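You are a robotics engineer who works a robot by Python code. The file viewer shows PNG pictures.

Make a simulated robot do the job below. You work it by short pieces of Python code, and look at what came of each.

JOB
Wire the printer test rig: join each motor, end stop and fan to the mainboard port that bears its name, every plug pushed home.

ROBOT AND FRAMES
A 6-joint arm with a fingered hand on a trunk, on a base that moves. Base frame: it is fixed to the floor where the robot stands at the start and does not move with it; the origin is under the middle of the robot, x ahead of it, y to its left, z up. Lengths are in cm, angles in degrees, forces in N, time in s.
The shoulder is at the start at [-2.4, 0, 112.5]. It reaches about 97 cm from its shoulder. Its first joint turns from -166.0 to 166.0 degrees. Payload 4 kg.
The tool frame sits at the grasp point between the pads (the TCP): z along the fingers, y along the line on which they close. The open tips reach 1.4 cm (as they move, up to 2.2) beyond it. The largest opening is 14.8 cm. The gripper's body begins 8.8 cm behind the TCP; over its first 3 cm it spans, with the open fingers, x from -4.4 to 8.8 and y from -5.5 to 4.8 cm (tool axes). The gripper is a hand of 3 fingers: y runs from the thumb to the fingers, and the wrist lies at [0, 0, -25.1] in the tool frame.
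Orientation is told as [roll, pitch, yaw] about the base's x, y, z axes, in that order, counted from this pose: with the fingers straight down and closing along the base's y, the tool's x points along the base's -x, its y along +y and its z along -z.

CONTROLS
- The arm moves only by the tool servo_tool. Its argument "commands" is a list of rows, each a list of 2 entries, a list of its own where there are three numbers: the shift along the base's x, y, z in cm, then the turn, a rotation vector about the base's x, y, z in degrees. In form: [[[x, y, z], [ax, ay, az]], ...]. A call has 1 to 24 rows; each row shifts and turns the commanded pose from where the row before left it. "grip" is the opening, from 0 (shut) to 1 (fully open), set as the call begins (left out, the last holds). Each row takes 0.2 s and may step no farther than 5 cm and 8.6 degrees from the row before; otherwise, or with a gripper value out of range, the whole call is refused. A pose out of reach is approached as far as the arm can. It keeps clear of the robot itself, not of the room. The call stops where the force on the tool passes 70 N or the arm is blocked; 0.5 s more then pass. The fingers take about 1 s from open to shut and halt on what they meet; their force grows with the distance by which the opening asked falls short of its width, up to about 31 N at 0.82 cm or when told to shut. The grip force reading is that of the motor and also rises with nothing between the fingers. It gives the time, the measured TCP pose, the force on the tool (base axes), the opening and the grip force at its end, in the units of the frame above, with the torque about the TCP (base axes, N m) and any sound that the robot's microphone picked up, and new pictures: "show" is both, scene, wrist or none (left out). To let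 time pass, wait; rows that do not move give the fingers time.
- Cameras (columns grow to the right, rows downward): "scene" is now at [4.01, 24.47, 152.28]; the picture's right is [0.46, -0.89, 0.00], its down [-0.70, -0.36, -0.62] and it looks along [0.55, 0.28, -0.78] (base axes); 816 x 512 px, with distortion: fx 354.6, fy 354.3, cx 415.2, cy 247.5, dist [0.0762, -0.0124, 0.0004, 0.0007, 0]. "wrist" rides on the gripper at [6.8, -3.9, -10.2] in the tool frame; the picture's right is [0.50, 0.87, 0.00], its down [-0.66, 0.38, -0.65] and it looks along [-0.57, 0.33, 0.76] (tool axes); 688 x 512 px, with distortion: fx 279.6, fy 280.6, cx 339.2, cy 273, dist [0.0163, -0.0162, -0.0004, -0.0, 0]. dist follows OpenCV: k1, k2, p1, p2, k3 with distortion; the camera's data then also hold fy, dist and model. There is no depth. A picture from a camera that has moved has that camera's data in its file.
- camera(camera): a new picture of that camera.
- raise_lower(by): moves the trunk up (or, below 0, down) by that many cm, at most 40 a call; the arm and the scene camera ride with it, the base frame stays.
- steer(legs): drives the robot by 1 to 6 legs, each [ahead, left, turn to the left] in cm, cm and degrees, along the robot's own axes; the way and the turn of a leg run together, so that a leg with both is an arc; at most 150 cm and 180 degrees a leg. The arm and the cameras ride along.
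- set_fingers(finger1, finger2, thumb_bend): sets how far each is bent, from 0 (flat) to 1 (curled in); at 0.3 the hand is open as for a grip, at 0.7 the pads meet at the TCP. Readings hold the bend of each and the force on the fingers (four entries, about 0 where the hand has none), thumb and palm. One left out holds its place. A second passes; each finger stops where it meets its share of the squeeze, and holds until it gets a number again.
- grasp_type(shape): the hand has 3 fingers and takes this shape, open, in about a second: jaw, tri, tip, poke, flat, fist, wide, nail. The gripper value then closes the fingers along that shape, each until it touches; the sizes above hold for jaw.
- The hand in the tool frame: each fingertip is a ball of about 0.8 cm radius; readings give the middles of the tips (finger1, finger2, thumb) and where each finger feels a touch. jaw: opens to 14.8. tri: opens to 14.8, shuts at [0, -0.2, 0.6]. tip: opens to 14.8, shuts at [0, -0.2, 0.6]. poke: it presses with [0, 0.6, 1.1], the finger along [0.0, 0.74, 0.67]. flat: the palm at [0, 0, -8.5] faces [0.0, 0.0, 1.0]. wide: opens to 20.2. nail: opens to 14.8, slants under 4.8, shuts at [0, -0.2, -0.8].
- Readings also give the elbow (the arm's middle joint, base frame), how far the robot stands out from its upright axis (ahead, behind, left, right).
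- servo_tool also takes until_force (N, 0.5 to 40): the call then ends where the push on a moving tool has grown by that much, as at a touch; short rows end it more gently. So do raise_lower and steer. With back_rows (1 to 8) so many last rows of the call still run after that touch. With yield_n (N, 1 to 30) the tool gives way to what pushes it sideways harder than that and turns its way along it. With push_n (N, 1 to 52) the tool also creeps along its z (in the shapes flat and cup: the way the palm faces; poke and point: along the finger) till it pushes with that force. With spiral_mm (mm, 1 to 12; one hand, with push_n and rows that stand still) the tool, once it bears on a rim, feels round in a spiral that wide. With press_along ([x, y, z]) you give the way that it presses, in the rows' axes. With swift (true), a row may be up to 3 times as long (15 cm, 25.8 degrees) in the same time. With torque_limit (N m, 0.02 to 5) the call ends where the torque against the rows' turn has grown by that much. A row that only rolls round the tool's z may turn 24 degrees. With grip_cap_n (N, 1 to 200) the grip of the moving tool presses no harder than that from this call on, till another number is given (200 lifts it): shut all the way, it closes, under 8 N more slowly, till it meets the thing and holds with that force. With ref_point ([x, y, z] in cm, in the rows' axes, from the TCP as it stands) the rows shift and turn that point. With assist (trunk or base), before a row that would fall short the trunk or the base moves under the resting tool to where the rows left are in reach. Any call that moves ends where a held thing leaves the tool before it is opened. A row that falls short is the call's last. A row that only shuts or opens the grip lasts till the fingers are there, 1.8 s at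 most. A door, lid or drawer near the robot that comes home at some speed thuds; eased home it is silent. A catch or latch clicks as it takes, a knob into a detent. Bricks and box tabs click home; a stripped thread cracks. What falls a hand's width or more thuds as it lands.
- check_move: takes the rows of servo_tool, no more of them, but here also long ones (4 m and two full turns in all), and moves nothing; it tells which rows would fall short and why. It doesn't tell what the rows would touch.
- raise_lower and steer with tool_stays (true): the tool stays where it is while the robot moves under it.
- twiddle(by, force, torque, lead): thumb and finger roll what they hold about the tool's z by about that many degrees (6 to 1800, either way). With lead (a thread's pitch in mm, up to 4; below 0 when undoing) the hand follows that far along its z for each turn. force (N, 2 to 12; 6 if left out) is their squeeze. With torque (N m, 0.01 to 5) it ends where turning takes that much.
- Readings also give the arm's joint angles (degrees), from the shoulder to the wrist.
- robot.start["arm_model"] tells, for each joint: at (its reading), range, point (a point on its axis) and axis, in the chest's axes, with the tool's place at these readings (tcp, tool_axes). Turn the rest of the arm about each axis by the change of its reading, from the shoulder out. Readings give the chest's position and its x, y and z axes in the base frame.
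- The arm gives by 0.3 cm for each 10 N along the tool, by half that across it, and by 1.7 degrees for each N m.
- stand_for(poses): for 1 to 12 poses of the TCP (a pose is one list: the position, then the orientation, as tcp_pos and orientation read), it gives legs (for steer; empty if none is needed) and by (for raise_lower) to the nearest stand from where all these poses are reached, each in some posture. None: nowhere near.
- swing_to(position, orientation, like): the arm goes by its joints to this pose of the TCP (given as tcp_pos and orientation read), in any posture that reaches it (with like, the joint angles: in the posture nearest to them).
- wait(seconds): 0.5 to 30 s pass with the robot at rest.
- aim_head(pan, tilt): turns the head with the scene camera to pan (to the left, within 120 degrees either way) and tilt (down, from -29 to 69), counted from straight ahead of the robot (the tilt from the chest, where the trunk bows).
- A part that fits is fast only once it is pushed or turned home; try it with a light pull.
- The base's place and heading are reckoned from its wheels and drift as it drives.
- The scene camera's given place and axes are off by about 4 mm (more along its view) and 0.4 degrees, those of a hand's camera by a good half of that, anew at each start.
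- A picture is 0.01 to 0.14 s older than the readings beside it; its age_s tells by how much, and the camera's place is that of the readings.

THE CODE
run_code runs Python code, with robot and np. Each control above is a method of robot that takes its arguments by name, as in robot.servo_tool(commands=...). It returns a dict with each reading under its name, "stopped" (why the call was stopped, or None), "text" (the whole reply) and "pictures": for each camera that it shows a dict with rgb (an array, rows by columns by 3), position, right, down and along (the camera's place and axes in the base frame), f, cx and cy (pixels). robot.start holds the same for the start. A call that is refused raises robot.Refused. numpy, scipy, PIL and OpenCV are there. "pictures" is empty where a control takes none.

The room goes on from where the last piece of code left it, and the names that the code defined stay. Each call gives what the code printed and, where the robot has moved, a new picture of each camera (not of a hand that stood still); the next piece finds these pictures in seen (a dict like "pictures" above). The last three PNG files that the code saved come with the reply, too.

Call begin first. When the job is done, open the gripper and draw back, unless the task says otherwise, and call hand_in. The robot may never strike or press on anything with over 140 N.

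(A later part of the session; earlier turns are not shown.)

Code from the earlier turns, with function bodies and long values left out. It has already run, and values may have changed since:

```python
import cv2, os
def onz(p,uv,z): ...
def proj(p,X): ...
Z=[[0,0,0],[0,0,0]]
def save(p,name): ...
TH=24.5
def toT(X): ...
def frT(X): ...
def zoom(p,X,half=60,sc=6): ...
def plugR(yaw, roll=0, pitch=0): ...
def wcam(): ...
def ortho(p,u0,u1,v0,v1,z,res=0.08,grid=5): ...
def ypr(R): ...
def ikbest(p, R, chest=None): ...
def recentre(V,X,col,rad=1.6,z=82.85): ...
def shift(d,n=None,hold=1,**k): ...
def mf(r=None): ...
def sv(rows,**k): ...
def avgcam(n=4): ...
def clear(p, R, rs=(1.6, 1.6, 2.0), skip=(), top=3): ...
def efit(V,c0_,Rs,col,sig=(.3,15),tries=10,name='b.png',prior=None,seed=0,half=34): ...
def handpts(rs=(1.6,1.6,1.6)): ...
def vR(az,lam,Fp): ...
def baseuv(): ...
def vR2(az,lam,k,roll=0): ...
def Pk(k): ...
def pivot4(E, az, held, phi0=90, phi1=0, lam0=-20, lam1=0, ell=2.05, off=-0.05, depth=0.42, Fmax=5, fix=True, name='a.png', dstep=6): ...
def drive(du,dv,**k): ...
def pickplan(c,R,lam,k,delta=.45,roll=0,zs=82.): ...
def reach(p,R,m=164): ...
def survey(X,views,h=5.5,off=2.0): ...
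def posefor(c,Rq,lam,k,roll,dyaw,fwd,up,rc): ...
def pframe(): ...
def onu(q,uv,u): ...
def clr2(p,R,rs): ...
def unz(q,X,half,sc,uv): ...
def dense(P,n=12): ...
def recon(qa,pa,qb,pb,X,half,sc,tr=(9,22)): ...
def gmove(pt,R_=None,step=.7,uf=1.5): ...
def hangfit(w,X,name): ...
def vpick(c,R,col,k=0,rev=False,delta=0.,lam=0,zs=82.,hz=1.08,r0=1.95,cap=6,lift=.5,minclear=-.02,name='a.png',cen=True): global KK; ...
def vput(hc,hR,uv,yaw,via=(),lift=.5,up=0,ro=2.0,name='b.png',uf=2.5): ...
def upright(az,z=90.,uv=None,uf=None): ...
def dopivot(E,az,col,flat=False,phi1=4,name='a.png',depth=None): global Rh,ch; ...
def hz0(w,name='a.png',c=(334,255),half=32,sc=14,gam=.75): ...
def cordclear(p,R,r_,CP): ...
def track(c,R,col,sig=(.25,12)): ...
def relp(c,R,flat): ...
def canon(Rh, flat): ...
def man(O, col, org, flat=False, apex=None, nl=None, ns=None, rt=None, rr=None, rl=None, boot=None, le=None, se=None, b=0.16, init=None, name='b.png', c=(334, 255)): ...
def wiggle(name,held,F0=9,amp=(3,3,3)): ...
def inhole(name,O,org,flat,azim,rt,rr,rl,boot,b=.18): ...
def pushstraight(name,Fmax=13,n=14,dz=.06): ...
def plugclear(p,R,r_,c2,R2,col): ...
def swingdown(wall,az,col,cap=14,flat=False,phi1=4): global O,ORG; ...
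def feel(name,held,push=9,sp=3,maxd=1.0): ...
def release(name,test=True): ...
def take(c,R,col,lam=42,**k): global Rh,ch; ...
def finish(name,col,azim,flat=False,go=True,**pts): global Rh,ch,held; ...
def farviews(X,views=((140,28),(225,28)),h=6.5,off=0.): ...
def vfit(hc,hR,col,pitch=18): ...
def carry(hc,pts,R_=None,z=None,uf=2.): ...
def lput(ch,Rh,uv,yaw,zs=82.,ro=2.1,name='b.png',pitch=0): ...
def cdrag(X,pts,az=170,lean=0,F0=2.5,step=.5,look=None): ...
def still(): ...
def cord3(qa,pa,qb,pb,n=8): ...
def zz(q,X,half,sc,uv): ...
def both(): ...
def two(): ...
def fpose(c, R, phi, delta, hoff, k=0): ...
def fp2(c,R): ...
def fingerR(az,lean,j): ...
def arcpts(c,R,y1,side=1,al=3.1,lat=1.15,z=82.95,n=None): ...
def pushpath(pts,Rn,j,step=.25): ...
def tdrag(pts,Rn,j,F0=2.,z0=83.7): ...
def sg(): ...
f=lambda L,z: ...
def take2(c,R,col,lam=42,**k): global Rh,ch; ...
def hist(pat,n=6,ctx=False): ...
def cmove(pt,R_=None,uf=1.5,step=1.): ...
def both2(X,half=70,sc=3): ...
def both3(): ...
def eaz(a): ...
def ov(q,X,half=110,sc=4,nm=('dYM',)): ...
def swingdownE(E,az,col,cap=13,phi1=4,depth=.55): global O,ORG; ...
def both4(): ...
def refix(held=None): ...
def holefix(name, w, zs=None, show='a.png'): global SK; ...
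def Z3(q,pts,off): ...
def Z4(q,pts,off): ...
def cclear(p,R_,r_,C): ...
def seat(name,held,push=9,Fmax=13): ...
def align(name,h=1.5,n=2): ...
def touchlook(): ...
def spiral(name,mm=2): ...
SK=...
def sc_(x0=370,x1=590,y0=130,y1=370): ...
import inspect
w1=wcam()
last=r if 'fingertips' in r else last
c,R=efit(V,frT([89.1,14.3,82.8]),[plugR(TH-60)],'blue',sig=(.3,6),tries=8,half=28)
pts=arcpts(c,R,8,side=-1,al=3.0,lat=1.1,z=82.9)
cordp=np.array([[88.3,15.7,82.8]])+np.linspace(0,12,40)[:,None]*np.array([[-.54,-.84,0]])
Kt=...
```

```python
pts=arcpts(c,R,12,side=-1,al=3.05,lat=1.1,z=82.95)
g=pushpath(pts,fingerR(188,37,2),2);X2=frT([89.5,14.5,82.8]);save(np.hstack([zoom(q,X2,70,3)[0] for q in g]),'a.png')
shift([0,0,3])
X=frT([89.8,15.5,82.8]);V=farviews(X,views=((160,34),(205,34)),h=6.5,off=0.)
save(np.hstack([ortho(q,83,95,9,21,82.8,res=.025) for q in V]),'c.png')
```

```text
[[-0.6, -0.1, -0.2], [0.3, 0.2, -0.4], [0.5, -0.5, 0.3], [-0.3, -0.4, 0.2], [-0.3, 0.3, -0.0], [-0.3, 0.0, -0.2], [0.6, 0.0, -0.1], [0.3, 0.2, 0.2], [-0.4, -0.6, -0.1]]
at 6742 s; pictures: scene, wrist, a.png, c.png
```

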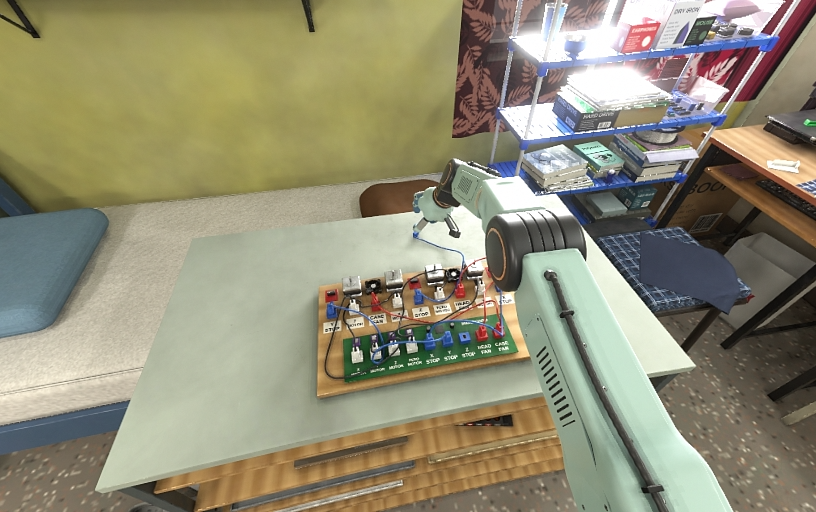

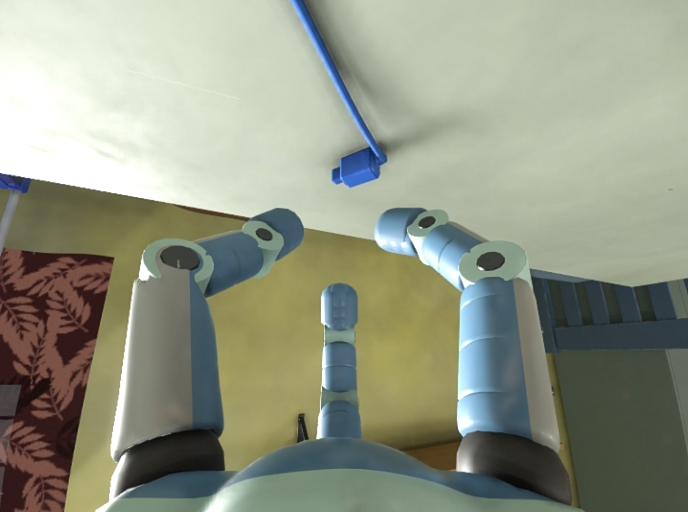

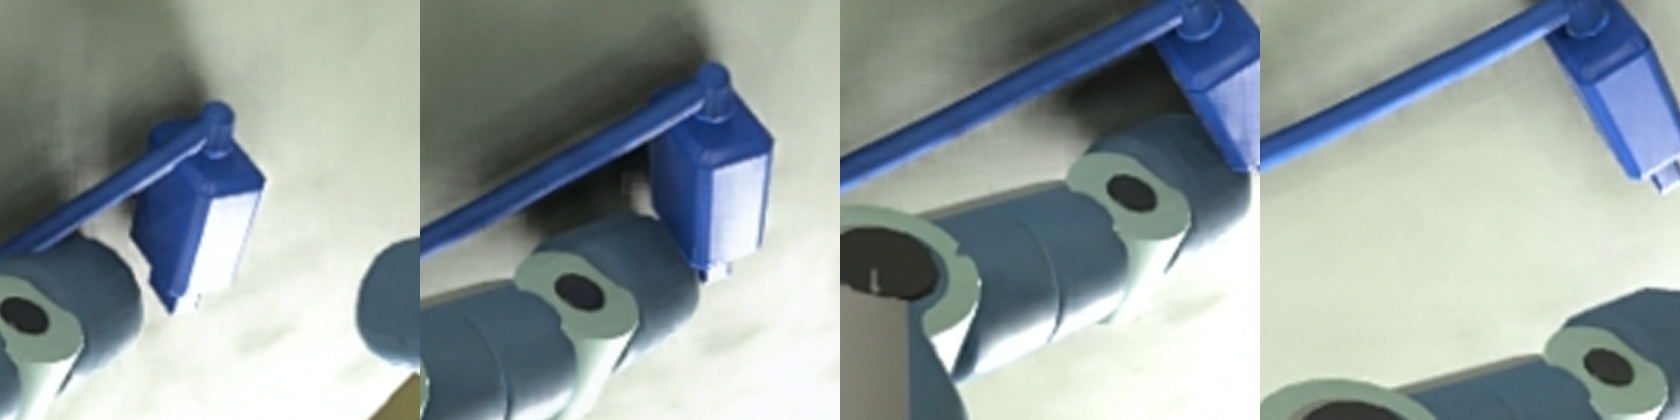

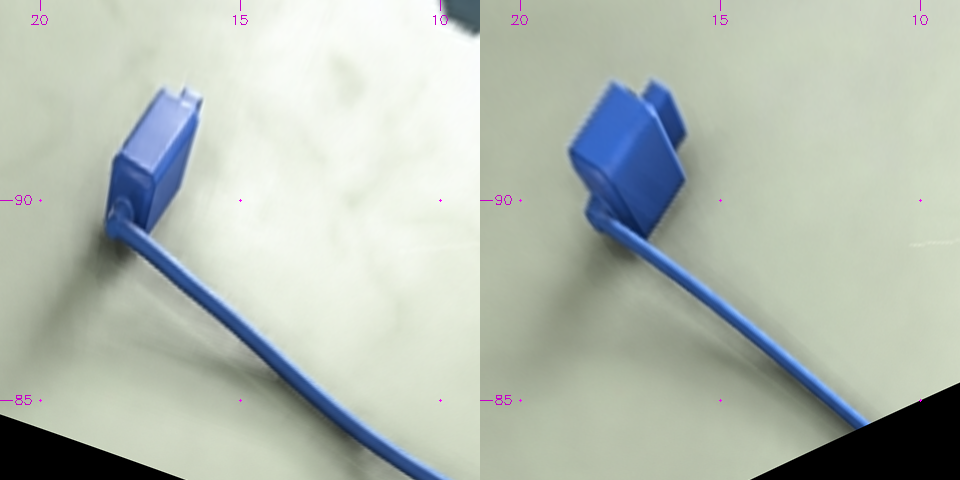

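```python
c,R=efit(V,frT([91,17.1,82.8]),[plugR(TH-32)],'blue',sig=(.3,6),tries=8,half=28)
print(toT(c),ypr(R))
for lam in (36,38,40):
    print(lam,ikbest(*pickplan(c,R,lam,0)))
    for dv in (10,20,30):
        p_,R_=pickplan(c,R,lam,0);print('  dv',dv,ikbest(p_-frT([0,dv,0]),R_))
```

```text
efit [(-119, [90.84, 17.28, 82.71], [-32.0, -1.0, 3.0]), (-118, [90.8, 17.27, 82.75], [-32.0, 1.0, -0.0]), (-117, [90.88, 17.29, 82.69], [-31.0, 1.0, 3.0])]
[90.84 17.28 82.71] [-32.29  -0.8    2.59]
36 (array([-11.,  80.,   0.,  20., -33.,  49., 120.]), False)
  dv 10 (array([ -3.,  76.,   0.,  29., -32.,  42., 115.]), True)
  dv 20 (array([  5.,  77.,   0.,  28., -25.,  39., 104.]), True)
  dv 30 (array([ 12.,  78.,   0.,  25., -17.,  36.,  91.]), False)
38 (array([-12.,  85.,   0.,  12., -35.,  52., 119.]), True)
  dv 10 (array([ -4.,  74.,   0.,  33., -36.,  38., 120.]), True)
  dv 20 (array([  4.,  74.,   0.,  33., -30.,  34., 109.]), True)
  dv 30 (array([ 12.,  86.,   0.,   9., -16.,  43.,  89.]), False)
40 (array([-12.,  80.,   0.,  23., -40.,  46., 126.]), True)
  dv 10 (array([ -4.,  73.,   0.,  37., -42.,  36., 125.]), True)
  dv 20 (array([  4.,  73.,   0.,  38., -36.,  31., 114.]), True)
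  dv 30 (array([ 12.,  79.,   0.,  24., -22.,  33.,  95.]), True)
at 6742 s; pictures: b.png
```

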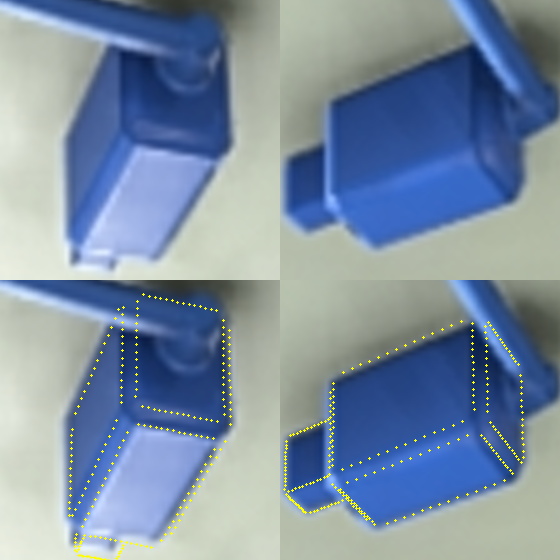

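```python
shift([0,0,8]);drive(0,11);print(baseuv(),last['stopped'])
X=c.copy();V=farviews(X,views=((145,32),(200,34)),h=6.5,off=0.)
c,R=efit(V,recentre(V,X,'blue',z=82.8),[plugR(TH-32)],'blue',sig=(.3,6),tries=8,half=28)
print(toT(c),ypr(R),ikbest(*pickplan(c,R,38,0)))
```

```text
base [ 9.55 21.85] 24.6 None
[ 9.55 21.85] None
skip view 145
efit [(-74, [90.58, 17.39, 82.95], [-31.0, 3.0, 2.0]), (-73, [90.68, 17.44, 82.86], [-31.0, 3.0, 2.0]), (-73, [90.94, 17.53, 82.64], [-31.0, 3.0, 2.0])]
[90.58 17.39 82.95] [-30.67   3.42   2.16] (array([ -3.,  72.,   0.,  38., -37.,  35., 119.]), True)
at 6747 s; pictures: scene, wrist, b.png
```

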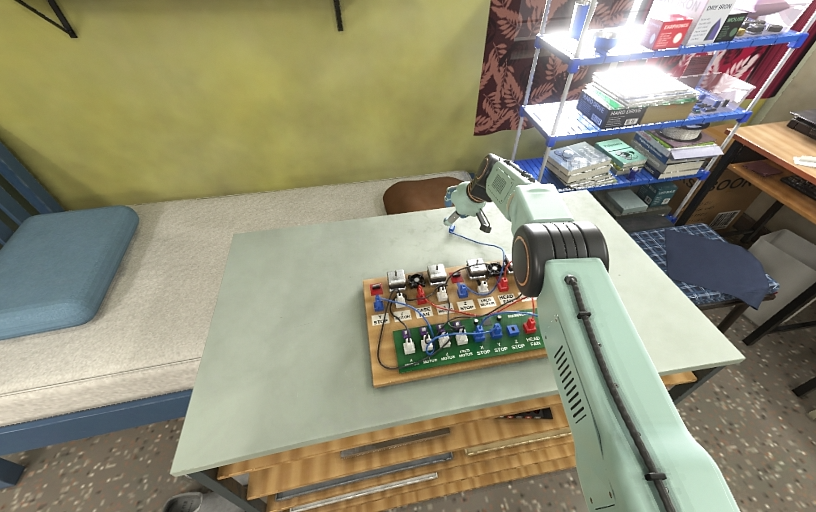

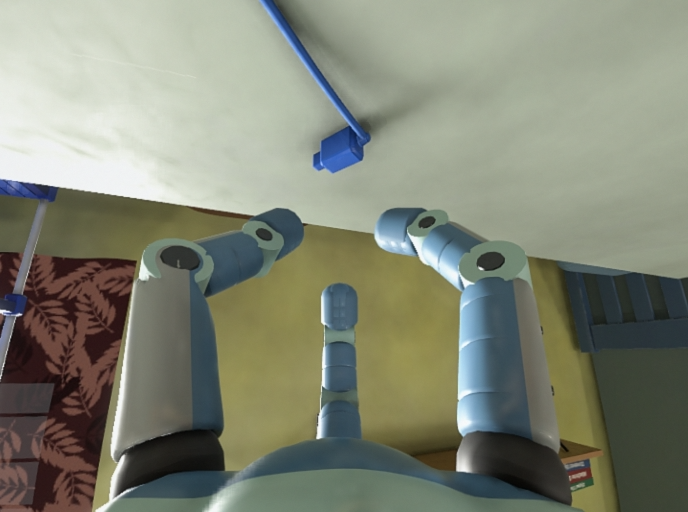

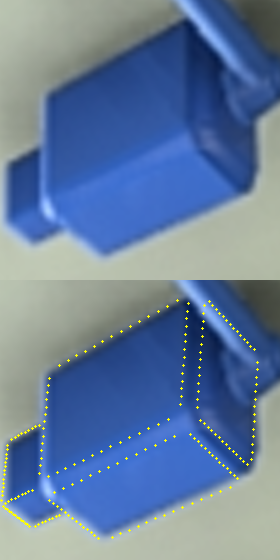

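```python
V+=farviews(X,views=((150,39),),h=6.,off=0.)
c,R=efit(V,frT([90.85,17.45,82.72]),[plugR(TH-32)],'blue',sig=(.3,6),tries=8,half=28)
p_,R_=pickplan(c,R,38,0)
print(toT(c),ypr(R),[ikbest(p_+[0,0,h],R_) for h in (0,2,4.5)])
cordp=np.array([[89.3,18.2,82.8]])+np.linspace(0,12,40)[:,None]*np.array([[-.66,-.75,0]])
Sx=handpts((2.15,)*3);Q=np.array([toT(x) for x in Sx[:,:3]@R_.T+p_]);D=np.linalg.norm(Q[:,None]-cordp[None],axis=2)-Sx[:,3:4]-.2;print(D.min(1).round(1))
```

```text
efit [(-132, [90.75, 17.47, 82.76], [-31.0, 1.0, 3.0]), (-130, [90.71, 17.46, 82.78], [-31.0, 1.0, 3.0]), (-128, [90.71, 17.45, 82.79], [-32.0, -0.0, 3.0])]
[90.75 17.47 82.76] [-31.19   0.73   3.48] [(array([ -3.,  73.,   0.,  36., -36.,  36., 118.]), True), (array([ -3.,  71.,   0.,  38., -36.,  37., 118.]), True), (array([ -3.,  68.,   0.,  39., -35.,  38., 117.]), True)]
[ 2.8  3.4  3.9  4.6  4.6  5.2  5.9  6.7  6.7  7.4  8.4  9.5  0.  -0.3 -0.5 -0.3 -0.3  0.5  1.5  2.5  2.5  4.2  5.9  7.6  1.   1.4  1.9  2.5  2.5  3.1  4.
  4.9  4.9  5.9  7.2  8.6  7.2 11.4 14.9 18.9 13.4 13.2 13.2]
at 6750 s; pictures: scene, wrist, b.png
```

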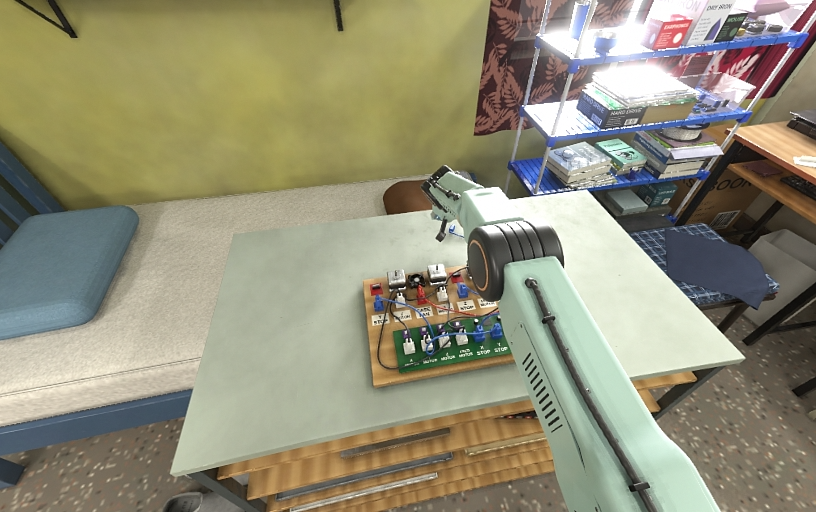

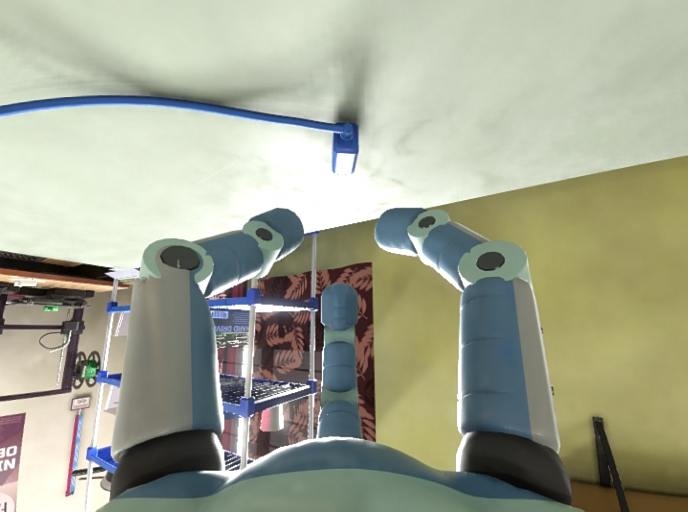

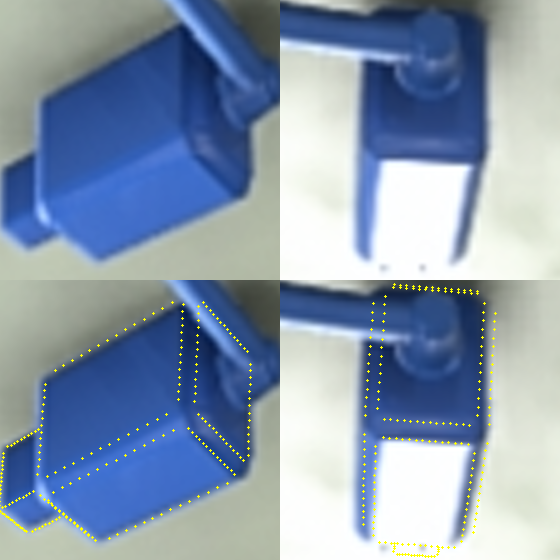

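```python
take(c,plugR(TH-31.5),'blue',lam=38,hz=1.0,zs=81.92,delta=.46)
```

```text
clear [(0.13, 'table', 'f20'), (7.75, 'dXMmotor', 'body'), (7.99, 'dFMmotor', 'body')]
recen [ 0.1  -0.17] -1.7 -66.4
height 1.13 tips [[1.66, -0.03, 0.6], [-0.77, 1.55, 0.57], [-0.78, -1.41, 0.69]] touch [None, None, [-1.31, -1.25, 1.46]] ff [0.0, 0.0, 2.2] gf 0.2 F [-0.6  0.6  1.3]
tips [[0.85, -0.11, 0.51], [-0.55, 1.35, 0.64], [-0.65, -1.08, 0.63]] touch [[0.58, -0.03, 0.96], [-0.53, 0.72, 0.64], [-0.61, -0.48, 0.58]] ff [7.1, 7.2, 7.2] gf 7.4 F [0.3 0.1 2.5]
tips [[0.85, -0.11, 0.51], [-0.55, 1.35, 0.64], [-0.65, -1.08, 0.63]] touch [[0.55, -0.04, 1.08], [-0.53, 0.71, 0.66], [-0.6, -0.37, 0.59]] ff [5.9, 7.2, 7.3] gf 7.1 F [-0.1 -0.   0.2]
-18.1 {'c': [-0.4, 0.17, 1.12], 'phi': 49.1, 'yaw': -3.8, 'roll': -1.2}
-15.6 {'c': [-0.43, 0.14, 1.18], 'phi': 49.7, 'yaw': -2.4, 'roll': -7.3}
-15.5 {'c': [-0.43, 0.16, 1.2], 'phi': 49.9, 'yaw': -2.7, 'roll': -8.0}
pinch in plug [[-0.51, -1.15, 0.24], [-0.43, 1.28, 0.24]]
[ 0.47  0.24 49.22]
at 6768 s; pictures: scene, wrist, a.png, b.png
```

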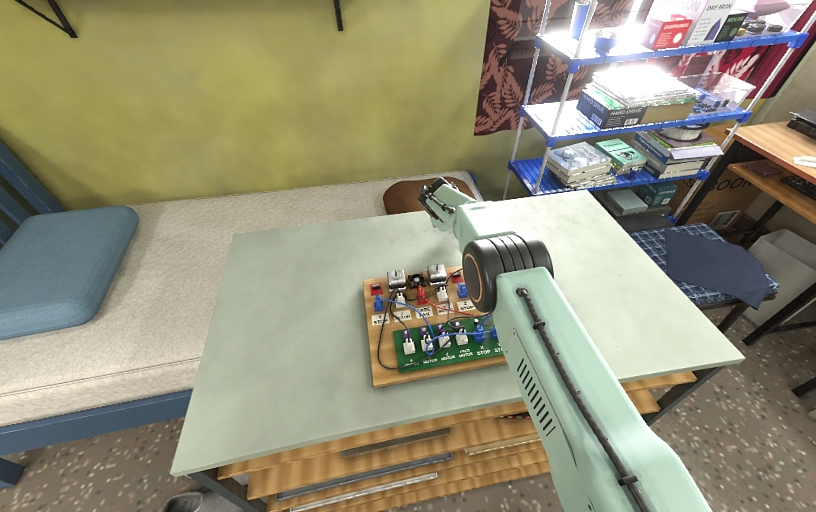

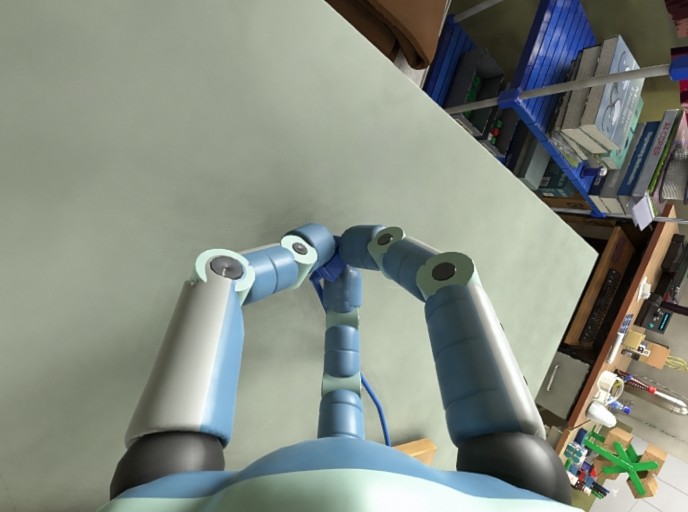

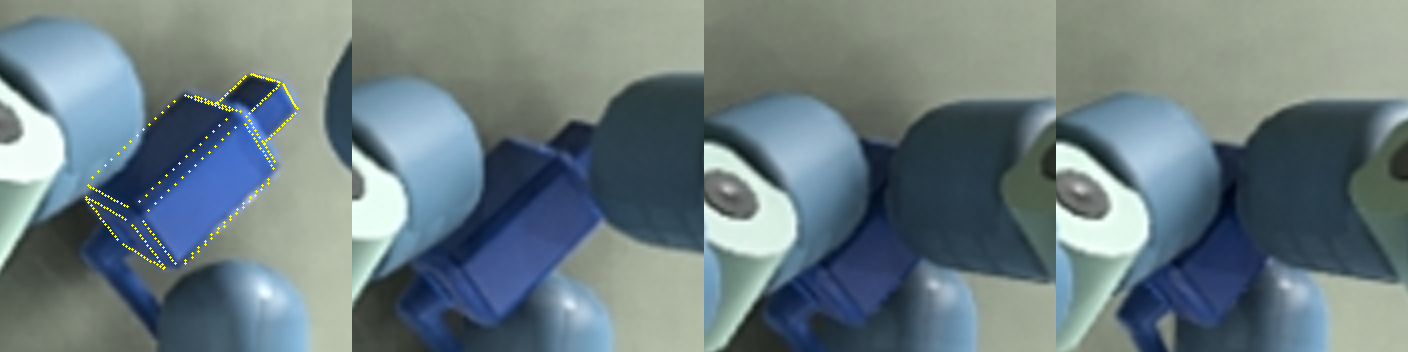

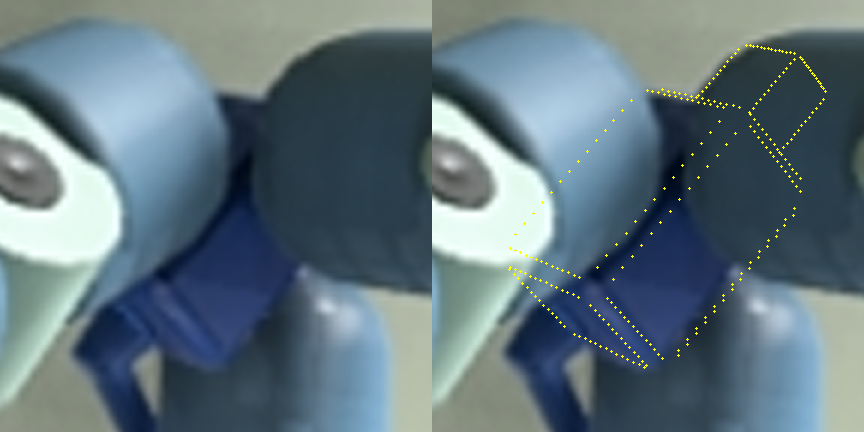

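```python
Pc,Fp=pframe()
cmove((88,17,92),uf=2.)
cmove((80,17,102),vR2(170,30,0),uf=2.)
s1=robot.camera(camera='scene')['pictures']['scene'];w=wcam()
save(cv2.resize(s1['rgb'][190:380,350:580],None,fx=4,fy=4,interpolation=cv2.INTER_CUBIC),'a.png')
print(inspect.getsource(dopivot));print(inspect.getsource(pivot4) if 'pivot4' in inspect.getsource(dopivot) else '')
```

```text
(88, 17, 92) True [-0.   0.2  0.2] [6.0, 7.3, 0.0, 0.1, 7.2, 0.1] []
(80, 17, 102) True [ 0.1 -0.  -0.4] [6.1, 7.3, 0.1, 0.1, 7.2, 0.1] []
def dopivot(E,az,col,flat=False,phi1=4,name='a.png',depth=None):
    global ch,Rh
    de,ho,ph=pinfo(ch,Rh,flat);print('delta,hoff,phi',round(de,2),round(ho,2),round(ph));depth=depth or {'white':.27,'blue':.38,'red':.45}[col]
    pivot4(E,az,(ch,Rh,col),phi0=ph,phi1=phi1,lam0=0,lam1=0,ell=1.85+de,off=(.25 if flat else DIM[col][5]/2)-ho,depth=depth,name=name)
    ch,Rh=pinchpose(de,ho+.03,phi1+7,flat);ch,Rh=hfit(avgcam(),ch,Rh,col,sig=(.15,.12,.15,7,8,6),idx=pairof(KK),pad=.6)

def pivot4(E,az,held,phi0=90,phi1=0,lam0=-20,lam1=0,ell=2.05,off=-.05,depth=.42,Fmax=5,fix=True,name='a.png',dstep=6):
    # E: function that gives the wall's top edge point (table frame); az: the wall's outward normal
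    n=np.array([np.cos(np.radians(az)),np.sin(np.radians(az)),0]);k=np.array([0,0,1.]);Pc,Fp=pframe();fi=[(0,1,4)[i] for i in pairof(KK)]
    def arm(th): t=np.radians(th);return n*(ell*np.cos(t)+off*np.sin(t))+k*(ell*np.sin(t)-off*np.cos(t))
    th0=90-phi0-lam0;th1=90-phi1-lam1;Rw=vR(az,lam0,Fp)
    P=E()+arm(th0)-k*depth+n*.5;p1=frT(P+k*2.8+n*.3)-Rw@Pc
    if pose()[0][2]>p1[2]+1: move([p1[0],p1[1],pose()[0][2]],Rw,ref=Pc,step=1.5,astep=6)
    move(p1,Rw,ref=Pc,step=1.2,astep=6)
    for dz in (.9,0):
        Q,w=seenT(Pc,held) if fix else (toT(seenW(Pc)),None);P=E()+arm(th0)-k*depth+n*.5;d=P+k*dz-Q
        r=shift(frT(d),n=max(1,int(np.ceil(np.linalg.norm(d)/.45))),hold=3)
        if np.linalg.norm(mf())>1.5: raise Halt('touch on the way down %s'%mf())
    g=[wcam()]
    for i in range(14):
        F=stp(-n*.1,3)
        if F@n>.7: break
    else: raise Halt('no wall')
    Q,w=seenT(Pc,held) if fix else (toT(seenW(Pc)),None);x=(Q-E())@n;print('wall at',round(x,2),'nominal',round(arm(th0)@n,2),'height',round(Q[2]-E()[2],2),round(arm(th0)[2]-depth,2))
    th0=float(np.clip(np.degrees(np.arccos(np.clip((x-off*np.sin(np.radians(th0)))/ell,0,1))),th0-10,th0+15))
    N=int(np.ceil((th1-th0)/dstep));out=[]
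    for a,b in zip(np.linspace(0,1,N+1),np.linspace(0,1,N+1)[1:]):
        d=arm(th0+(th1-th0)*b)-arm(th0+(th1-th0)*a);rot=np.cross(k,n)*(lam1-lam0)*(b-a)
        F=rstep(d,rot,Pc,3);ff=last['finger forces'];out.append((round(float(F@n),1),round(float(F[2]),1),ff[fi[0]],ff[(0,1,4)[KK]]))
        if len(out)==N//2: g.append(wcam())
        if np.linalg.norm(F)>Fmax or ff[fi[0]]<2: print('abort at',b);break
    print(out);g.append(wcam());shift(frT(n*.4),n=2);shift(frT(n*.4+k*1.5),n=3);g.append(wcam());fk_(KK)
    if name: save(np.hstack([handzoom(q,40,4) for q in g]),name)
at 6779 s; pictures: scene, wrist, a.png
```

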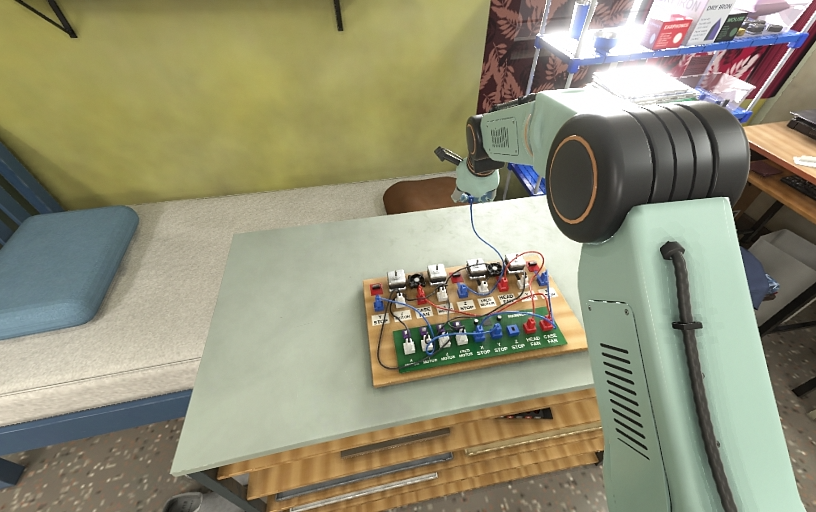

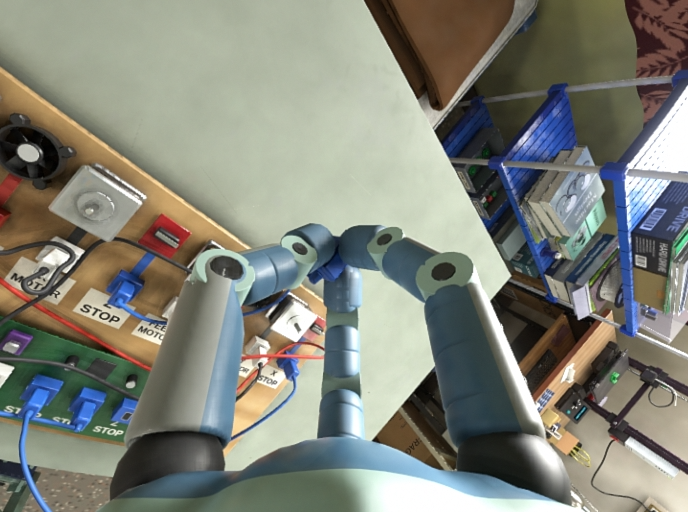

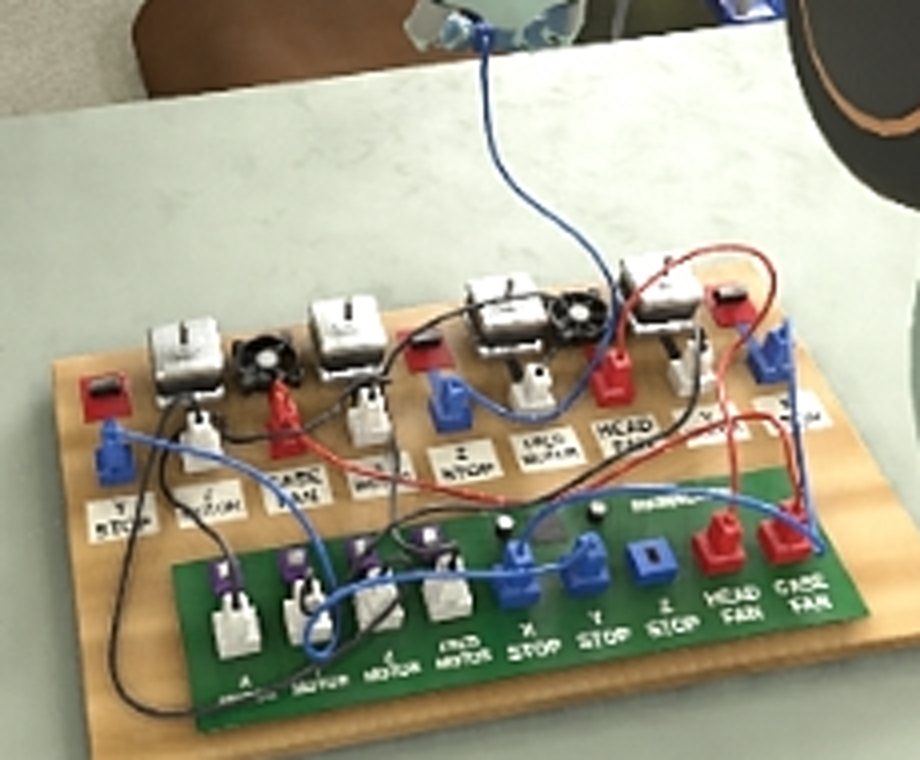

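```python
cmove((70,17,108),vR2(180,20,0),uf=2.)
upright(180,107,(62,16),uf=2.);print(last['stopped'],mf().round(1),last['finger forces'])
s1=robot.camera(camera='scene')['pictures']['scene'];w1=avgcam(2)
save(cv2.resize(s1['rgb'][190:380,350:580],None,fx=4,fy=4,interpolation=cv2.INTER_CUBIC),'a.png')
save(cv2.resize(w1['rgb'],None,fx=1.6,fy=1.6,interpolation=cv2.INTER_CUBIC),'b.png')
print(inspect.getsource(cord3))
```

```text
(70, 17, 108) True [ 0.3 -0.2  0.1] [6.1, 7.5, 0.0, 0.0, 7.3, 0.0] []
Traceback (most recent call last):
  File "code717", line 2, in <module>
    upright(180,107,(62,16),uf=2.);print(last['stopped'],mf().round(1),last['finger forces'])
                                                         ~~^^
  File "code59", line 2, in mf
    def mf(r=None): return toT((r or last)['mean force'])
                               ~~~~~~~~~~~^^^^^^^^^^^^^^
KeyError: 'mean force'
at 6788 s; pictures: scene, wrist
```

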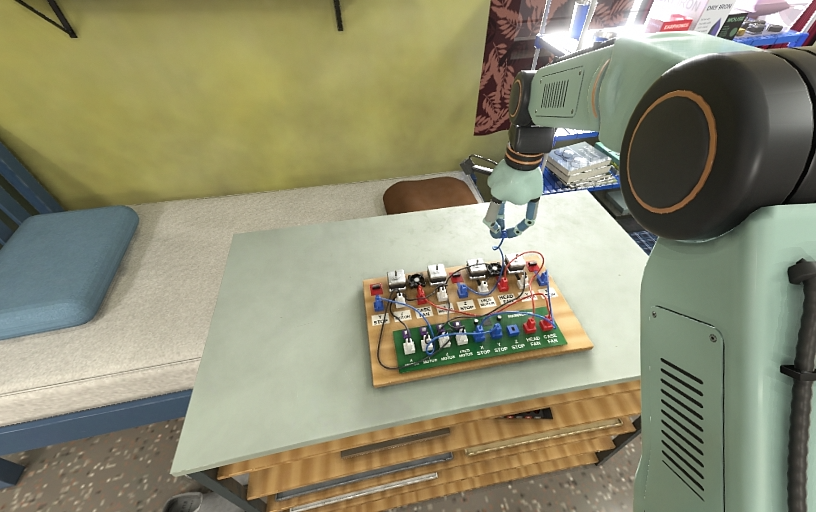

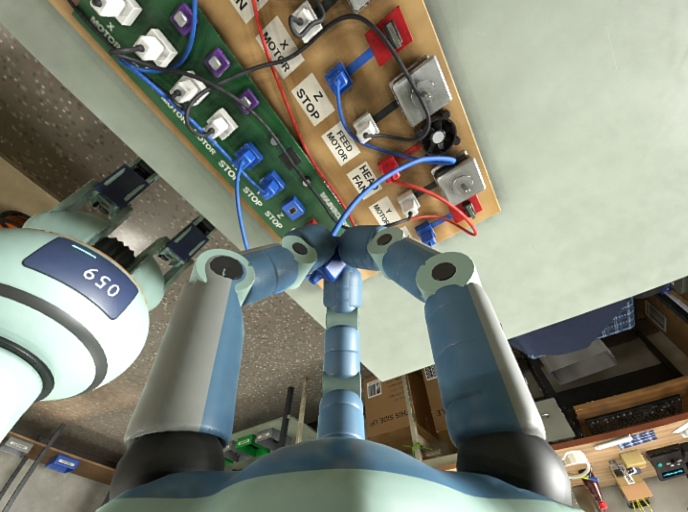

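```python
sv([Z]*3);print(mf().round(1),last['finger forces'])
s1=robot.camera(camera='scene')['pictures']['scene'];w1=avgcam(2)
P=[(535,510),(570,493),(620,487),(680,490),(740,503),(790,530),(822,552)]
im=cv2.resize(w1['rgb'][100:330,170:400],None,fx=4,fy=4,interpolation=cv2.INTER_CUBIC)
for i,(x,y) in enumerate(P):
    uv=(350+(x+.5)/4-.5,190+(y+.5)/4-.5);o=[]
    for z in (86,88,90,92,94,96):
        X=onz(s1,uv,z);q=(proj(w1,X)[0]-[170,100]+.5)*4-.5;o.append(toT(X)[:2].round(1).tolist())
        cv2.circle(im,tuple(int(t) for t in q),3,(255,255,0),-1);cv2.putText(im,'%d:%d'%(i,z),(int(q[0])+4,int(q[1])),0,.4,(255,0,255),1)
    print(i,o)
save(im,'b.png');save(cv2.resize(s1['rgb'][190:380,350:580],None,fx=4,fy=4,interpolation=cv2.INTER_CUBIC),'a.png')
```

```text
[ 0.2 -0.1 -0.4] [6.2, 7.5, 0.0, 0.0, 7.3, 0.0]
0 [[57.0, 18.7], [55.8, 19.3], [54.5, 20.0], [53.3, 20.7], [52.0, 21.4], [50.8, 22.0]]
1 [[57.8, 16.3], [56.5, 17.1], [55.3, 17.8], [54.0, 18.6], [52.7, 19.3], [51.4, 20.1]]
2 [[57.7, 13.4], [56.4, 14.3], [55.2, 15.1], [53.9, 15.9], [52.6, 16.7], [51.4, 17.6]]
3 [[57.0, 10.2], [55.7, 11.1], [54.5, 12.0], [53.2, 12.9], [52.0, 13.9], [50.7, 14.8]]
4 [[55.6, 7.2], [54.4, 8.2], [53.2, 9.2], [52.0, 10.2], [50.8, 11.3], [49.6, 12.3]]
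5 [[53.5, 5.2], [52.4, 6.3], [51.2, 7.4], [50.1, 8.5], [48.9, 9.5], [47.8, 10.6]]
6 [[51.9, 4.2], [50.8, 5.3], [49.7, 6.4], [48.6, 7.5], [47.5, 8.6], [46.4, 9.7]]
at 6789 s; pictures: scene, wrist, b.png, a.png
```

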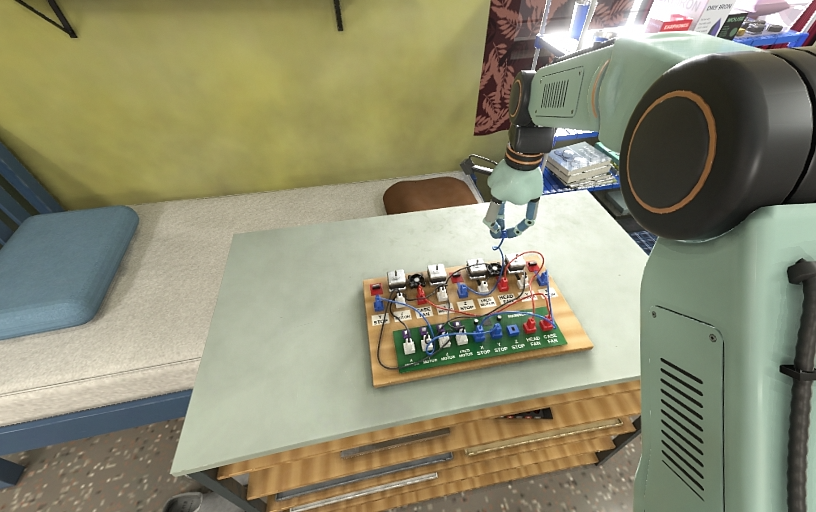

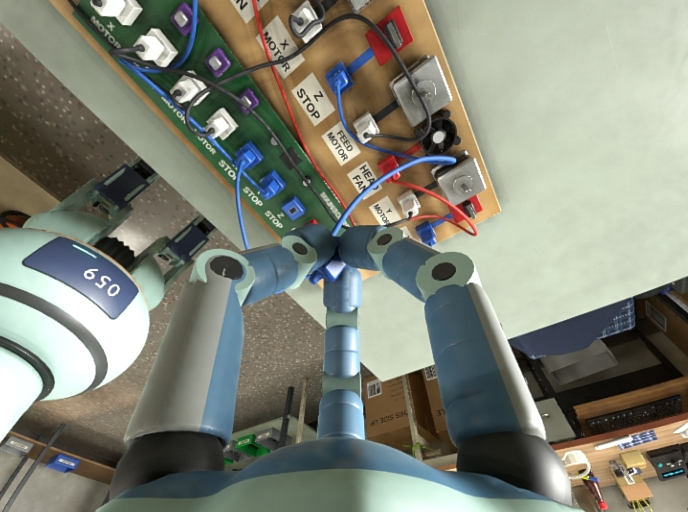

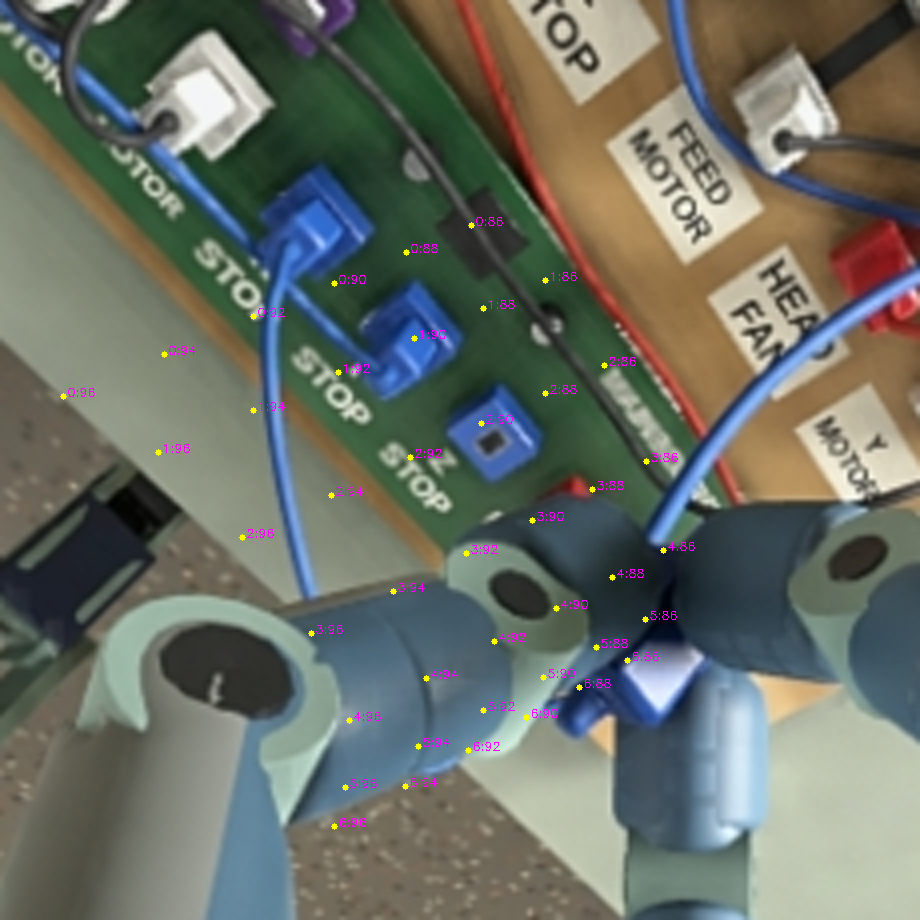

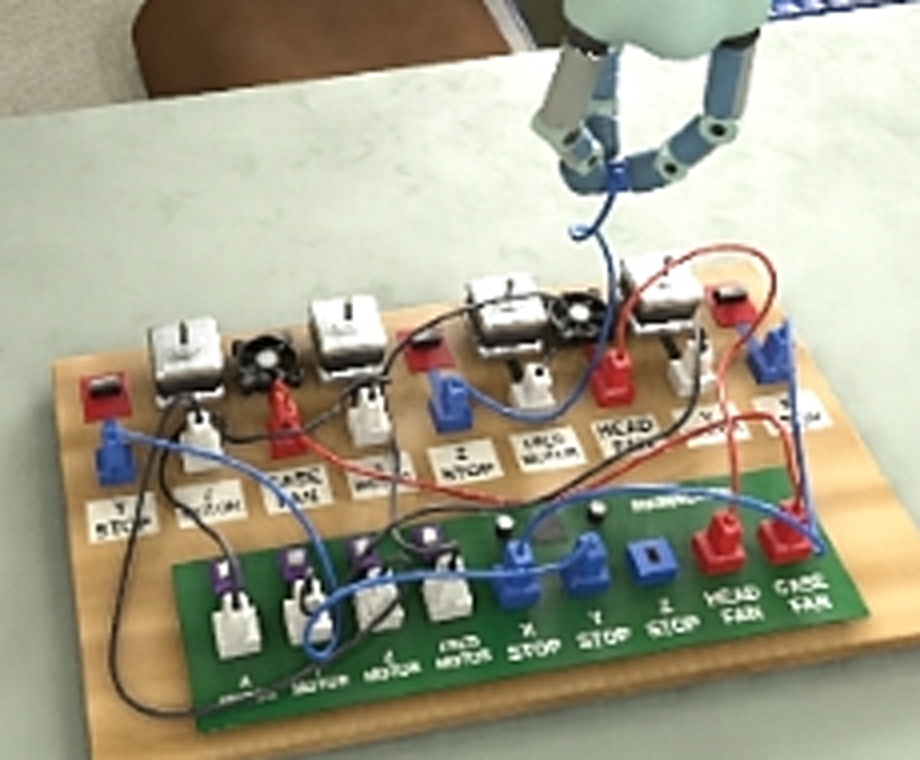

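```python
Rw=vR(180,0,Fp);S=SK['pZS']
for q in ((58,13.1,96),(58,13.1,91),(49.5,13.1,90),(50.5,13.1,87),(53,13.1,88)):
    p_=frT(q)-Rw@Pc;print(q,ikbest(p_,Rw),clear(p_,Rw,(1.3,1.3,1.5)))
upright(180,97,(59,13.3),uf=2.);sv([Z]*3);print(last['stopped'],mf().round(1),last['finger forces'])
s1=robot.camera(camera='scene')['pictures']['scene'];w1=avgcam(2);save(holefix('pZS',w1),'b.png')
save(cv2.resize(s1['rgb'][190:380,350:580],None,fx=4,fy=4,interpolation=cv2.INTER_CUBIC),'a.png')
```

```text
(58, 13.1, 96) (array([10., 27.,  0., 98.,  1., 48., 51.]), True) [(8.33, 'pYSplug', 'th0'), (8.4, 'pHFplug', 'f20'), (9.28, 'dHFplug', 'f10')]
(58, 13.1, 91) (array([ 10.,  32.,   0., 100.,   2.,  42.,  51.]), True) [(4.45, 'pYSplug', 'th1'), (4.52, 'pHFplug', 'f21'), (5.42, 'dHFplug', 'f12')]
(49.5, 13.1, 90) (array([ 12.,  24.,   0., 118.,   2.,  31.,  49.]), True) [(3.08, 'pHFplug', 'f10'), (3.13, 'pYSplug', 'f10'), (3.48, 'pZS', 'f10')]
(50.5, 13.1, 87) (array([ 11.,  29.,   0., 116.,   3.,  28.,  49.]), True) [(0.41, 'pZS', 'f10'), (1.7, 'pYSplug', 'th1'), (1.78, 'pYS', 'th0')]
(53, 13.1, 88) (array([ 11.,  30.,   0., 111.,   2.,  32.,  50.]), True) [(0.54, 'pYSplug', 'th2'), (0.77, 'pHFplug', 'f22'), (1.42, 'pZS', 'f20')]
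None [-0.3  0.  -0.1] [5.7, 8.0, 0.0, 0.0, 7.5, 0.0]
hole pZS [53.14 13.25 85.67] score 0.91 moved [0.   0.06 0.  ]
at 6794 s; pictures: scene, wrist, b.png, a.png
```

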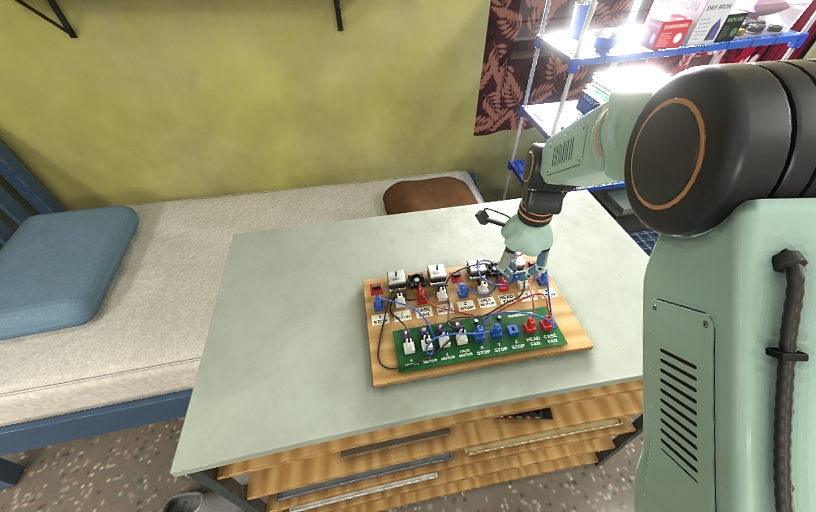

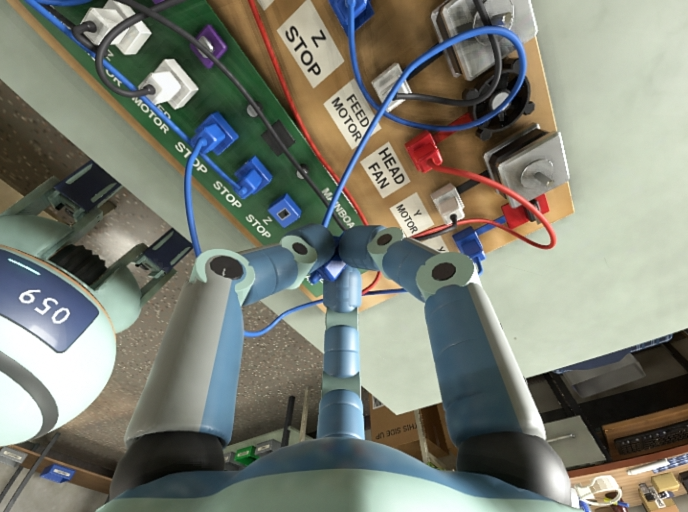

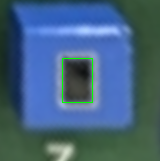

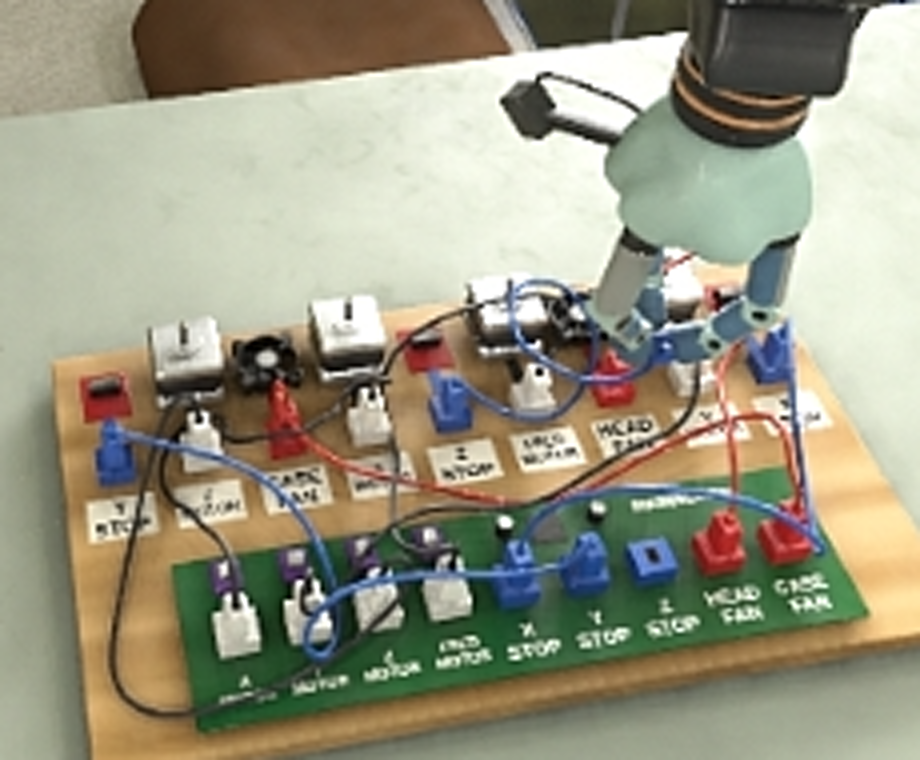

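```python
S=SK['pZS'];ss=[];ws=[]
for q in ((57.5,S[1],92),(53.5,S[1],92),(49.6,S[1],91.5)):
    upright(180,q[2],q[:2],uf=2.);sv([Z]*3);print(last['stopped'],mf().round(1),last['finger forces'])
    ss.append(robot.camera(camera='scene')['pictures']['scene']);ws.append(avgcam(2))
save(np.hstack([cv2.resize(s['rgb'][240:370,440:590],None,fx=3.4,fy=3.4,interpolation=cv2.INTER_CUBIC) for s in ss]),'a.png')
save(np.hstack([w['rgb'][20:420,130:560] for w in ws]),'b.png')
```

```text
None [-0.3 -0.2 -0.1] [5.3, 7.8, 0.0, 0.0, 8.0, 0.0]
None [0.3 0.  0.2] [4.7, 7.9, 0.1, 0.1, 7.9, 0.1]
None [ 0.2 -0.   0. ] [6.1, 7.5, 0.0, 0.0, 7.7, 0.0]
at 6803 s; pictures: scene, wrist, a.png, b.png
```

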